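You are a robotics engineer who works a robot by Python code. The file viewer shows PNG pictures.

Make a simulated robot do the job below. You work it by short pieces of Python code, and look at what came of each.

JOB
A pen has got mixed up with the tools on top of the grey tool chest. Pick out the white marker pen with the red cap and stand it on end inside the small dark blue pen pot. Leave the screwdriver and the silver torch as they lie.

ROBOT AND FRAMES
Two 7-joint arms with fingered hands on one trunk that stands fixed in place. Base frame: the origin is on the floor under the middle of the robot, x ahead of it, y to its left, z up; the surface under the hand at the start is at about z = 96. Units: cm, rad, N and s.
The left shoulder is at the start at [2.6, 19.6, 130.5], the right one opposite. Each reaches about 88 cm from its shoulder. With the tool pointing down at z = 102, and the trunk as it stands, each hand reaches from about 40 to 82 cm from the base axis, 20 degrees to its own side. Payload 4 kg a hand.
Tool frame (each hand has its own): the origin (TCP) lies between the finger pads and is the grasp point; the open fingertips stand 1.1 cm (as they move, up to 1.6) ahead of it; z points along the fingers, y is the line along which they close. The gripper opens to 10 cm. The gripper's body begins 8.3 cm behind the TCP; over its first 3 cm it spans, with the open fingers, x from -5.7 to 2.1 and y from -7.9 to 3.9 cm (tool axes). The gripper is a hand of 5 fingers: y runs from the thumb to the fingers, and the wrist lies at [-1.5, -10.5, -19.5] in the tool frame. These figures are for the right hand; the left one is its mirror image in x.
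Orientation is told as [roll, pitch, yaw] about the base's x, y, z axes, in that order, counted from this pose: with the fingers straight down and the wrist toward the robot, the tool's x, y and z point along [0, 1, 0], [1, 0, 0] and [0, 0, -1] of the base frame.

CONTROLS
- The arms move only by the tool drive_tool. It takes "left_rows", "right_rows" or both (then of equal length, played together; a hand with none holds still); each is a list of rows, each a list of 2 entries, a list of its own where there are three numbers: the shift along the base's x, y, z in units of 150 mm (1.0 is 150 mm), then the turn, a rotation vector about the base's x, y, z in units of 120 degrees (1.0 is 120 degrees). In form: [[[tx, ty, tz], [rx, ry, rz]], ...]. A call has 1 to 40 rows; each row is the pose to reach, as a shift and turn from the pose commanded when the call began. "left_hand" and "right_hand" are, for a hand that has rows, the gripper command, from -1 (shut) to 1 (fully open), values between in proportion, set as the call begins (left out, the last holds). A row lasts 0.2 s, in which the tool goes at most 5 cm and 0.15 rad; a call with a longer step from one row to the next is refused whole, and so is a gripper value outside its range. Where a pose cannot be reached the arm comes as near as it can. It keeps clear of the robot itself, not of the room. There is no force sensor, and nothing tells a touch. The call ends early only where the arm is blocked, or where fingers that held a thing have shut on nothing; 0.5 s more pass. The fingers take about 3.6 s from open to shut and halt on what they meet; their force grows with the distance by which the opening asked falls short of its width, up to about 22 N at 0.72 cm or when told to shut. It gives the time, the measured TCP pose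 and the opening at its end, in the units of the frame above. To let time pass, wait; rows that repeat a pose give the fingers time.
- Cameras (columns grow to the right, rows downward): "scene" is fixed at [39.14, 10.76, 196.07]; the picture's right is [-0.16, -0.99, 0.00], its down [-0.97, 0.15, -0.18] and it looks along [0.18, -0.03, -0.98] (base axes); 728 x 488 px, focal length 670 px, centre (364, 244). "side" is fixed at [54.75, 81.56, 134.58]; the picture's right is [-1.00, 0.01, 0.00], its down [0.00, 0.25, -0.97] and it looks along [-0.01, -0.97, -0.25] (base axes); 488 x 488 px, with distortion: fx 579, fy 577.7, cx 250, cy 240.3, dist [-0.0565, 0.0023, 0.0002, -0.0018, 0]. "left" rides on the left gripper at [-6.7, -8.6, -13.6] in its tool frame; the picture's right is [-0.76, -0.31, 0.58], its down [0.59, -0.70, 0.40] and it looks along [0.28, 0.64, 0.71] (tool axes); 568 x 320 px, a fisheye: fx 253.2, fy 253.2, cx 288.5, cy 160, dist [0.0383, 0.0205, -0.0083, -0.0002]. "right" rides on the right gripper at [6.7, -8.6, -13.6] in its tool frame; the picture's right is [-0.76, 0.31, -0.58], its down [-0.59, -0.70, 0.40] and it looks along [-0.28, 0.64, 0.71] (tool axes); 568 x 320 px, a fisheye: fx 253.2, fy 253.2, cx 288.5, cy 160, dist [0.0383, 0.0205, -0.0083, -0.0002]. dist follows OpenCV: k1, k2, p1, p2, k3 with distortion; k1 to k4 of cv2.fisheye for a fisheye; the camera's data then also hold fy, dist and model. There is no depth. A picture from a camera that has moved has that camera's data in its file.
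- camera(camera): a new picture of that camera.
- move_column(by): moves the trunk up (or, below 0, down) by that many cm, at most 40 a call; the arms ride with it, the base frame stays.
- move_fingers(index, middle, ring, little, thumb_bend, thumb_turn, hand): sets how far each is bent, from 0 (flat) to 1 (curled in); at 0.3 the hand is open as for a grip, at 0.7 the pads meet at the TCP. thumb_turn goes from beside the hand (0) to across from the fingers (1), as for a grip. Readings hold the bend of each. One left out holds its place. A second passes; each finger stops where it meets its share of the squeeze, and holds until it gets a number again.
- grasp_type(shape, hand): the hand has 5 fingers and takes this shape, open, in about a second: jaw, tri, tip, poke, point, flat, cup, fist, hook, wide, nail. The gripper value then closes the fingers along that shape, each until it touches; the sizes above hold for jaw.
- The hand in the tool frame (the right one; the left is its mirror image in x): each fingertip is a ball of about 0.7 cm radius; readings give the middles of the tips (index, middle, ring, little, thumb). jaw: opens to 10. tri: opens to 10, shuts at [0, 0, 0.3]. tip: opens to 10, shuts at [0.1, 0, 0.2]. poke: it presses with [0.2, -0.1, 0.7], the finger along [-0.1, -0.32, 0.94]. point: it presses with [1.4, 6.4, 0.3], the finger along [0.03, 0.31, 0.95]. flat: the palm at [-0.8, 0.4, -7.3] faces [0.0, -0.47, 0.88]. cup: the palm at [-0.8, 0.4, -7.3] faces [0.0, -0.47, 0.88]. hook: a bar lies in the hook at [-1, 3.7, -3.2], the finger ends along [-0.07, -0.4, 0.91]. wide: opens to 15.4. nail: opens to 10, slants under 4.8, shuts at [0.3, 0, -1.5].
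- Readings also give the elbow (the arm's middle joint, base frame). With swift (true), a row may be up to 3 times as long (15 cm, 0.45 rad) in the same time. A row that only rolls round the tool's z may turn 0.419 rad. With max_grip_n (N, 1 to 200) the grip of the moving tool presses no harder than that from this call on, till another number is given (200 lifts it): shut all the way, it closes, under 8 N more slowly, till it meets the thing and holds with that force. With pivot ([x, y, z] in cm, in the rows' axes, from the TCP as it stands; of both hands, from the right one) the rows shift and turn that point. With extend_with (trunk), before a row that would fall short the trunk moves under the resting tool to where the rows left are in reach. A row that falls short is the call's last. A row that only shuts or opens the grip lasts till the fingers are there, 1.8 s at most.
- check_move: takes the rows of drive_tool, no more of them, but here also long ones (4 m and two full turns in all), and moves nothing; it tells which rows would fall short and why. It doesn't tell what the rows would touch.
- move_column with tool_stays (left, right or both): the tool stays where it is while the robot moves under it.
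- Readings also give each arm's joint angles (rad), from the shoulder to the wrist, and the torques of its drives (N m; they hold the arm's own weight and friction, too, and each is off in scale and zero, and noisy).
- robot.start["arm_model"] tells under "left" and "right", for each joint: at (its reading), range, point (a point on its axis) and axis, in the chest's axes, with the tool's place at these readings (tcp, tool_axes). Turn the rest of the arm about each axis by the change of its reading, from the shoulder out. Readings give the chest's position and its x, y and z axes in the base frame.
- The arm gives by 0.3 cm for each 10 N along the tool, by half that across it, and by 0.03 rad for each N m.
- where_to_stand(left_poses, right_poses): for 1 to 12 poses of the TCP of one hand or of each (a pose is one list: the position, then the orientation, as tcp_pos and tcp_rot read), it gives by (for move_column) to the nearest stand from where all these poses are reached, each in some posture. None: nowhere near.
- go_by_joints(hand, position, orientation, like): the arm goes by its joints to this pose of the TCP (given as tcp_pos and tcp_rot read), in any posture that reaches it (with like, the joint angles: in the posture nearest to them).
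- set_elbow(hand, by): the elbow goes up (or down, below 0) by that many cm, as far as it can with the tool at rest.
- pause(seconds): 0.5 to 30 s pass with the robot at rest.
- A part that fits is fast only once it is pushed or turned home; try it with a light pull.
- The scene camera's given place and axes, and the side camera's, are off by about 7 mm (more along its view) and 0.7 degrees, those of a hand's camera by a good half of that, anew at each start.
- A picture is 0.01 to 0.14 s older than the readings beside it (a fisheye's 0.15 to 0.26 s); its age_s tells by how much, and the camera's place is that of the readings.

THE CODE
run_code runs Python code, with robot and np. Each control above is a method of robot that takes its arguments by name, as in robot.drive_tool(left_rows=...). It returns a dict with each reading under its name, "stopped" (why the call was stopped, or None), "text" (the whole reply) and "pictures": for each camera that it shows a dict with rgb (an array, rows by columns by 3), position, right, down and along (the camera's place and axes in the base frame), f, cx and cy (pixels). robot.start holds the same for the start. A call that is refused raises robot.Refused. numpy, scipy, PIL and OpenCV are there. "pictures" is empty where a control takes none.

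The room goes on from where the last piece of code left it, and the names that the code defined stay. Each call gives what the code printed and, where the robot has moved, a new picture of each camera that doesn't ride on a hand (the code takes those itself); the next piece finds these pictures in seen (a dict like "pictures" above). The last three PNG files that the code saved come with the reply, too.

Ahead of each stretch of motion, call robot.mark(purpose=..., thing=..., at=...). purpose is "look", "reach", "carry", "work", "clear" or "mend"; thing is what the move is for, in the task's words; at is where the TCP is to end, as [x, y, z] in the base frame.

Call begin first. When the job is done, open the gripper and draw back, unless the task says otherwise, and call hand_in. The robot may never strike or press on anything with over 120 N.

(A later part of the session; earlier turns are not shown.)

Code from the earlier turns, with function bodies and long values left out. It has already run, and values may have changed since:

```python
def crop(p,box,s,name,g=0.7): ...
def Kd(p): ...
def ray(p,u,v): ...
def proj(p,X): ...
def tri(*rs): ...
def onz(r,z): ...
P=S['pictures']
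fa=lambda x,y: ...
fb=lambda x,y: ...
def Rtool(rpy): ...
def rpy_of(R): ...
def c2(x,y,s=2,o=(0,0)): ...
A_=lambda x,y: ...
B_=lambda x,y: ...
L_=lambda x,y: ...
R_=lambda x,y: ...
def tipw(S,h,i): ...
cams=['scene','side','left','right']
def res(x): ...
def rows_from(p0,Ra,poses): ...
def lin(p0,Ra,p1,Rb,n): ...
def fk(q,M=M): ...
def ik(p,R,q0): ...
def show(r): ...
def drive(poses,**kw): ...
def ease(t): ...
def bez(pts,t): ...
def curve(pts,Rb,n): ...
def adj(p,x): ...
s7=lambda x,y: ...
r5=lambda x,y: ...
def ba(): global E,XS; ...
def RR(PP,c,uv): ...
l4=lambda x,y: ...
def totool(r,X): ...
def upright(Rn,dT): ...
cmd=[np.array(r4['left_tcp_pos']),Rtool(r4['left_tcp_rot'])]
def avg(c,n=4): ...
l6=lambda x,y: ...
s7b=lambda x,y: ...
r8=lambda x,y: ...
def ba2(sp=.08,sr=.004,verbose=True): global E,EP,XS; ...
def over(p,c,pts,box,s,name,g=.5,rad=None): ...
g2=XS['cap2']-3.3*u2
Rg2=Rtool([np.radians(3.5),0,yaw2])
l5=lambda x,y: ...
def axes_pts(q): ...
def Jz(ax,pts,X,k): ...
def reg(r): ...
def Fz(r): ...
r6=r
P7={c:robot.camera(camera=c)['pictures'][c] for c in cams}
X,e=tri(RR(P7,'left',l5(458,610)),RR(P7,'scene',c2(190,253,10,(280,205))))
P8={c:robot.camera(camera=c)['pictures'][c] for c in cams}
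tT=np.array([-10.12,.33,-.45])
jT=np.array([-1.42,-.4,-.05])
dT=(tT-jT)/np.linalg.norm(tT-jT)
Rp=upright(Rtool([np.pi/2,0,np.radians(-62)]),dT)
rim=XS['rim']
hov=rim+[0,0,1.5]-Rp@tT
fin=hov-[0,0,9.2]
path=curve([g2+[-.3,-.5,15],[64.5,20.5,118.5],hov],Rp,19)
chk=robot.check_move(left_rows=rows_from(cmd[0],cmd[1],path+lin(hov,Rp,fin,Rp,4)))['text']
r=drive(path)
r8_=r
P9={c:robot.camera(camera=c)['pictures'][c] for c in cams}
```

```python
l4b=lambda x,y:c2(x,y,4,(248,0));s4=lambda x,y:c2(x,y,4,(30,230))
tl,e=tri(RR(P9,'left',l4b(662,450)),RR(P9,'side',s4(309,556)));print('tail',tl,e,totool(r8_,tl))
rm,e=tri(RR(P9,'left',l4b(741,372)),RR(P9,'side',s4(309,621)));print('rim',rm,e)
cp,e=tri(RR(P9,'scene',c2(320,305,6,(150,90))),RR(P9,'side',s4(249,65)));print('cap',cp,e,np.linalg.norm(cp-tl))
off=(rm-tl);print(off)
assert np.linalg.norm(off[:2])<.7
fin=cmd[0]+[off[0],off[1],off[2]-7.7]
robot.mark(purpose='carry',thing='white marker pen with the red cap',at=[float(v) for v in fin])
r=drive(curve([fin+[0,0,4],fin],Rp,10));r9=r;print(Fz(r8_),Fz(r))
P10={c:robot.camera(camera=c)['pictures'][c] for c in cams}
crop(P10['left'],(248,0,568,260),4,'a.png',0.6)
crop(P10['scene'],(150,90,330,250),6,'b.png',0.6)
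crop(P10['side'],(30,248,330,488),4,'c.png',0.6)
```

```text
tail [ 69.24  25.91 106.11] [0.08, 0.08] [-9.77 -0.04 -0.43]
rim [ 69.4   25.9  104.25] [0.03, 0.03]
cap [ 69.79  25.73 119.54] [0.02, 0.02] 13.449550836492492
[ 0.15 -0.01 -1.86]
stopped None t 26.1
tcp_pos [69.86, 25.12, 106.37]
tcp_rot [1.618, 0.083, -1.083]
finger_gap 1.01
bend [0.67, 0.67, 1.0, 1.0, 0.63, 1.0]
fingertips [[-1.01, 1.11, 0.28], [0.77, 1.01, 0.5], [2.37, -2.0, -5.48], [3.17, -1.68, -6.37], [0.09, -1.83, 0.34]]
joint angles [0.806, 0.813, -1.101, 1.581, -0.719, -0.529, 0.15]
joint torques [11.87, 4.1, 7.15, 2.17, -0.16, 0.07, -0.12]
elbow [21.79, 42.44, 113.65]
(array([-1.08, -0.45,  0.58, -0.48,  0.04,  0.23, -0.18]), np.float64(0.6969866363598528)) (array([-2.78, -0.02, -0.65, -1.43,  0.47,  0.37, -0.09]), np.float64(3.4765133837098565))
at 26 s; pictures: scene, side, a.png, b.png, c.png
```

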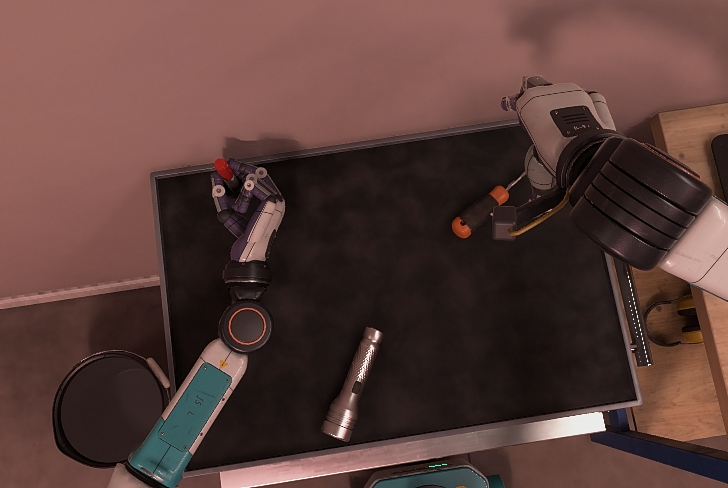

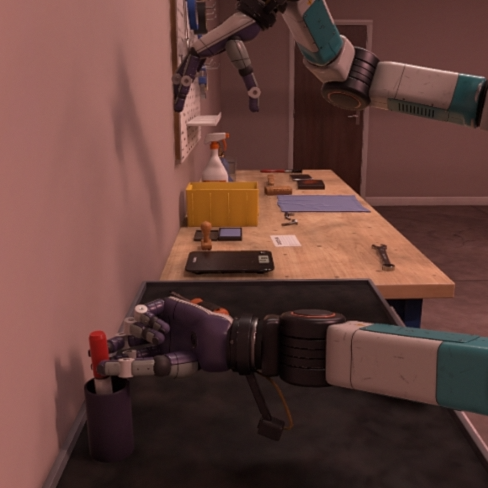

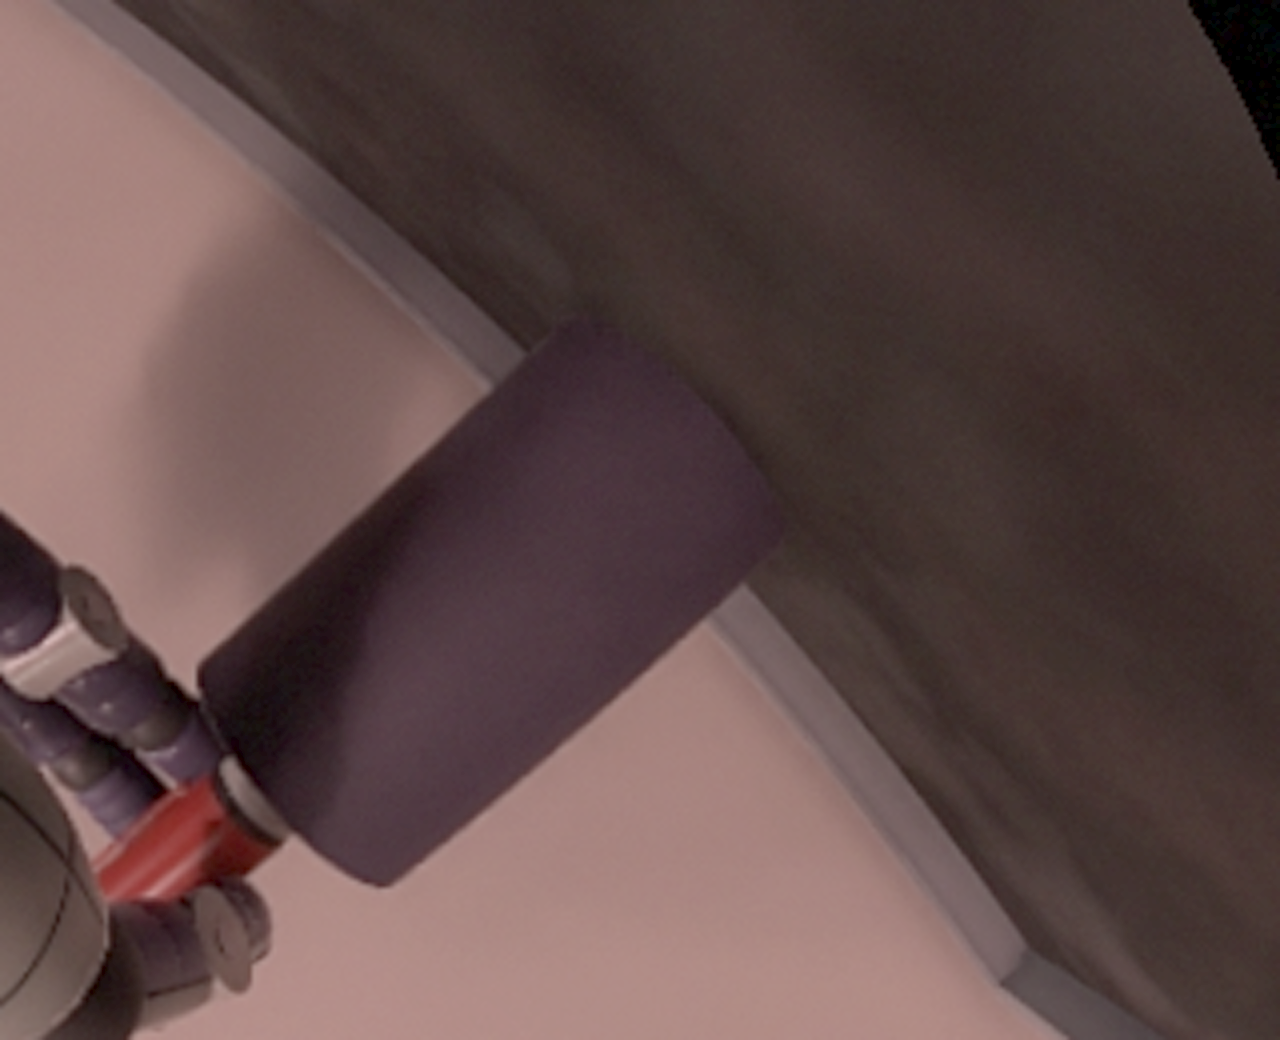

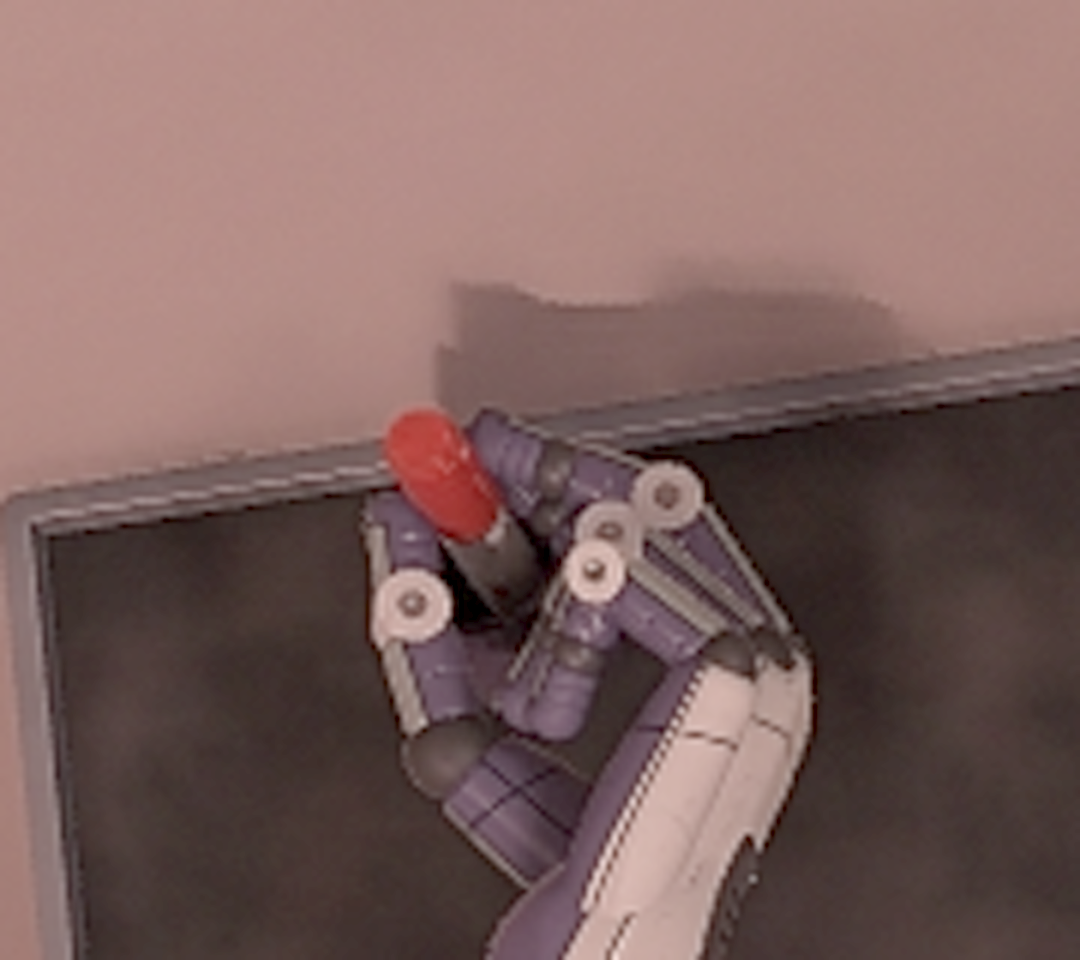

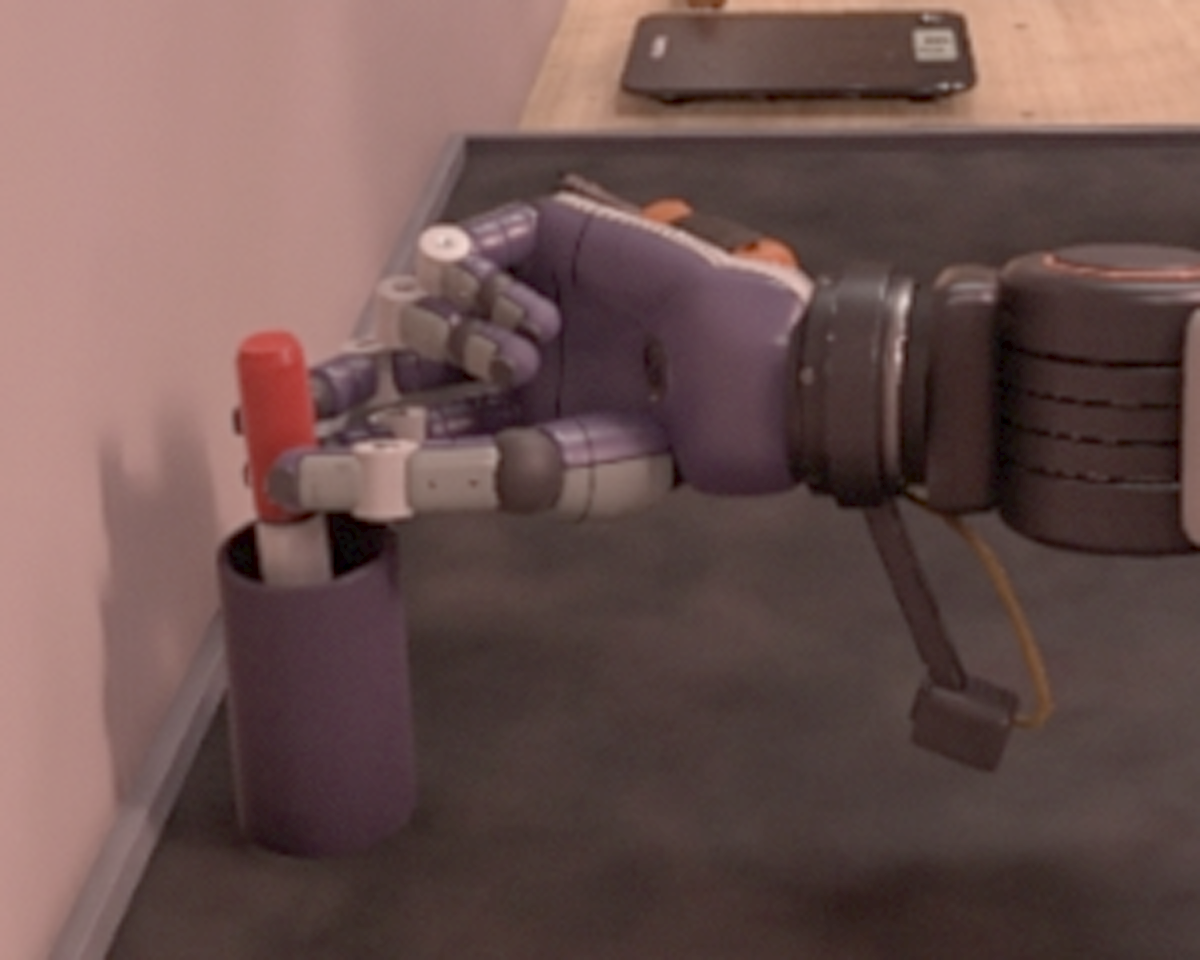

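```python
back=fin-12*Rp[:,2]+[0,0,10]
robot.mark(purpose='clear',thing='white marker pen with the red cap',at=[float(v) for v in back])
r=drive([(fin,Rp)],left_hand=0.35)
P11={c:robot.camera(camera=c)['pictures'][c] for c in ('scene','side')}
crop(P11['scene'],(150,90,330,250),6,'b.png',0.6)
crop(P11['side'],(30,248,330,488),4,'c.png',0.6)
```

```text
stopped None t 28.0
tcp_pos [69.85, 25.11, 106.2]
tcp_rot [1.615, 0.083, -1.083]
finger_gap 6.78
bend [0.43, 0.43, 0.94, 0.96, 0.43, 0.99]
fingertips [[-0.86, 4.1, 0.4], [0.81, 4.08, 0.3], [2.41, -1.73, -4.06], [3.33, -1.57, -4.97], [0.02, -4.15, 0.33]]
joint angles [0.806, 0.813, -1.103, 1.58, -0.719, -0.529, 0.15]
joint torques [14.2, 4.35, 8.22, 3.27, -0.53, -0.12, -0.22]
elbow [21.67, 42.61, 113.5]
at 28 s; pictures: scene, side, b.png, c.png
```

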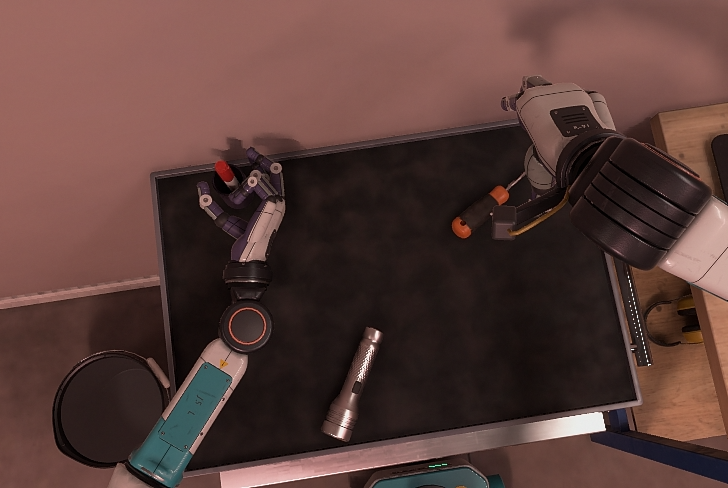

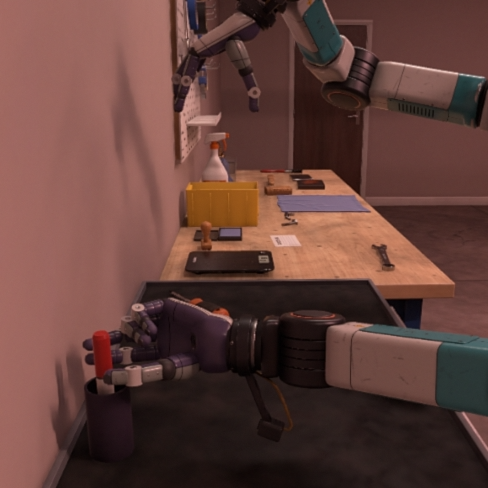

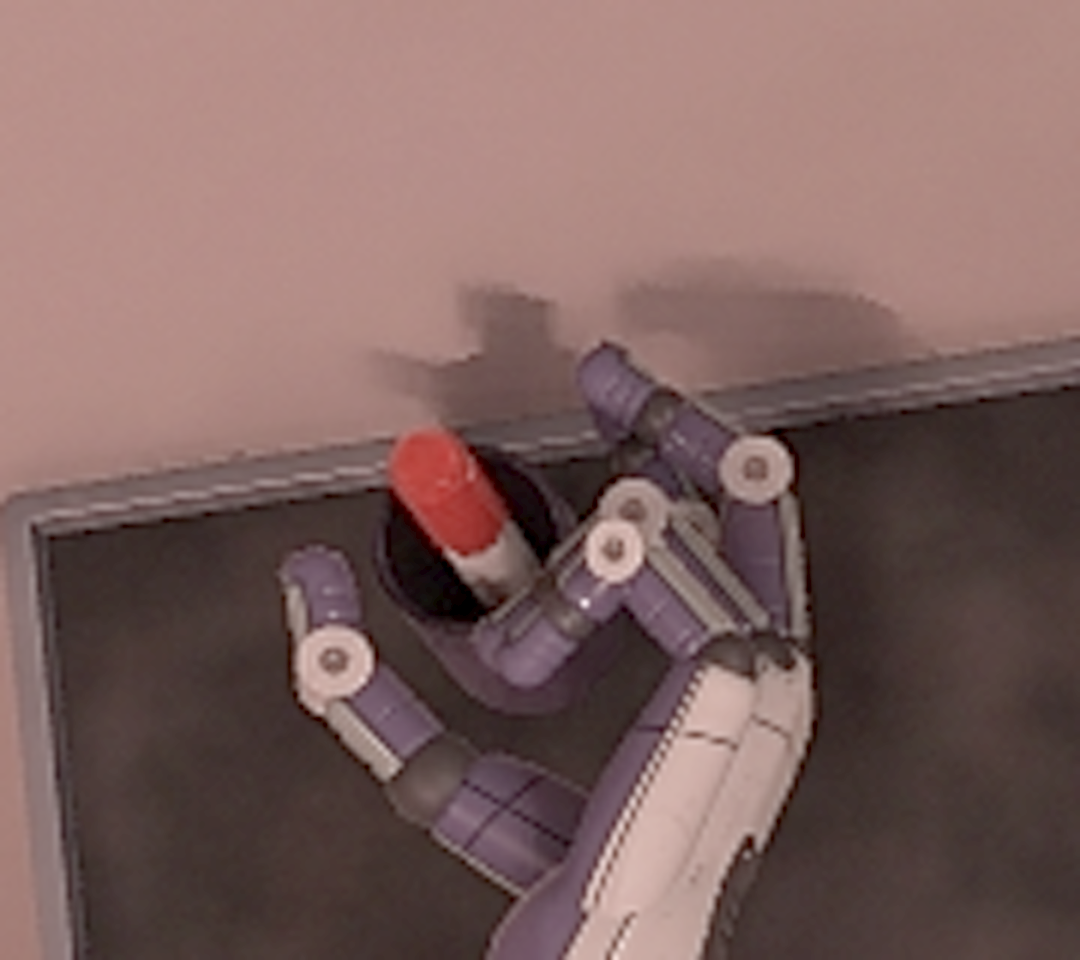

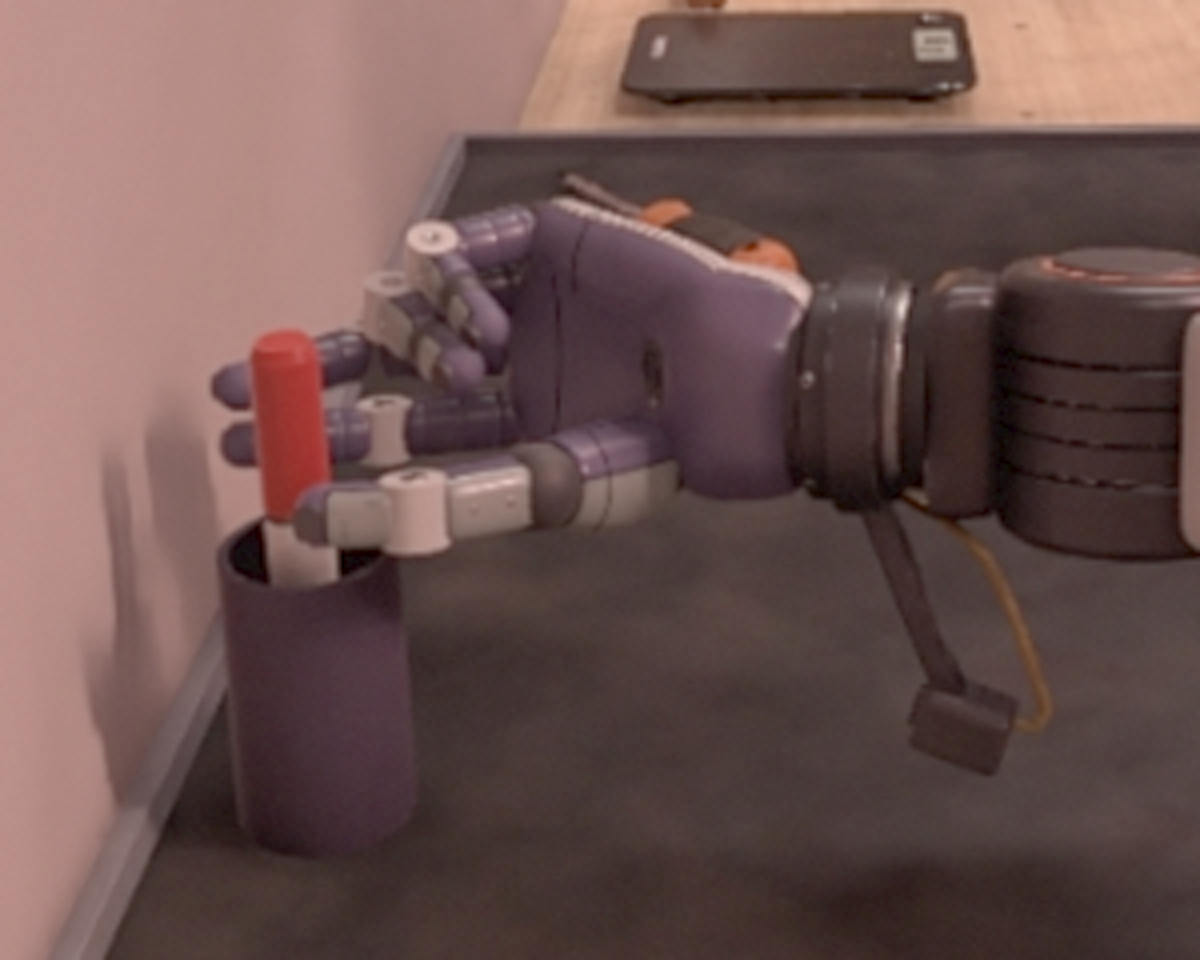

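```python
back=fin-14*Rp[:,2]+[0,0,12]
robot.mark(purpose='clear',thing='white marker pen with the red cap',at=[float(v) for v in back])
r=drive(curve([fin-8*Rp[:,2]+[0,0,3.5],back],Rp,10),left_hand=1)
P12={c:robot.camera(camera=c)['pictures'][c] for c in ('scene','side')}
crop(np.hstack([P['side']['rgb'][270:480,60:450],P12['side']['rgb'][270:480,60:450]]),(0,0,780,210),2,'c.png',0.6)
```

```text
stopped None t 30.8
tcp_pos [57.45, 18.55, 117.64]
tcp_rot [1.615, 0.083, -1.083]
finger_gap 9.96
bend [0.3, 0.3, 0.94, 0.96, 0.28, 0.98]
fingertips [[-0.9, 5.52, -0.01], [0.78, 5.73, 0.41], [2.46, -1.58, -4.13], [3.27, -1.61, -4.92], [-0.03, -5.81, 0.28]]
joint angles [0.901, 0.979, -1.157, 2.234, -0.326, -1.005, -0.202]
joint torques [11.39, 3.12, 8.0, 2.61, -1.03, 0.32, -0.24]
elbow [19.97, 46.47, 117.97]
at 31 s; pictures: scene, side, c.png
```

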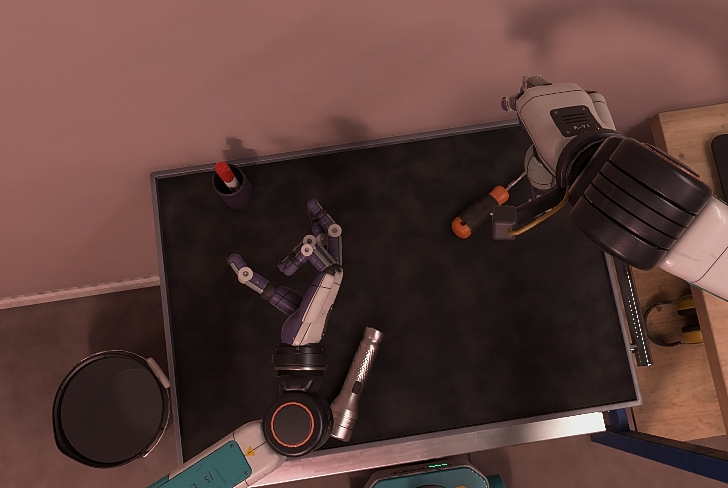

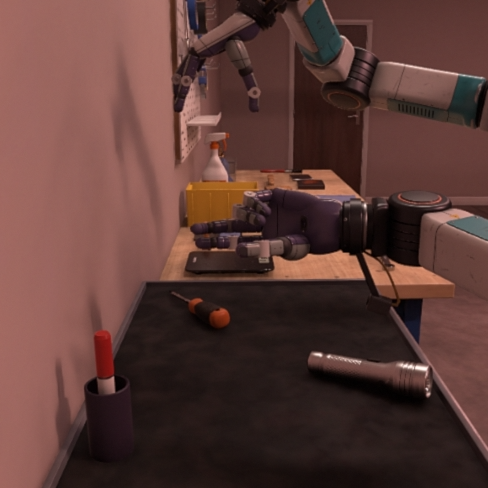

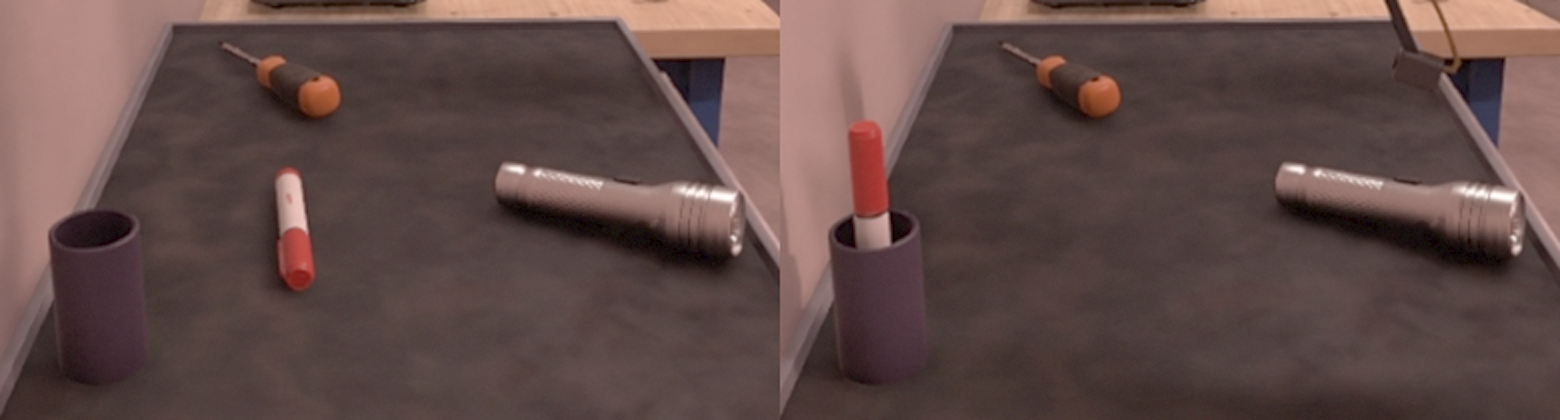

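Request:
hand_in()

```text
Handed in.
```

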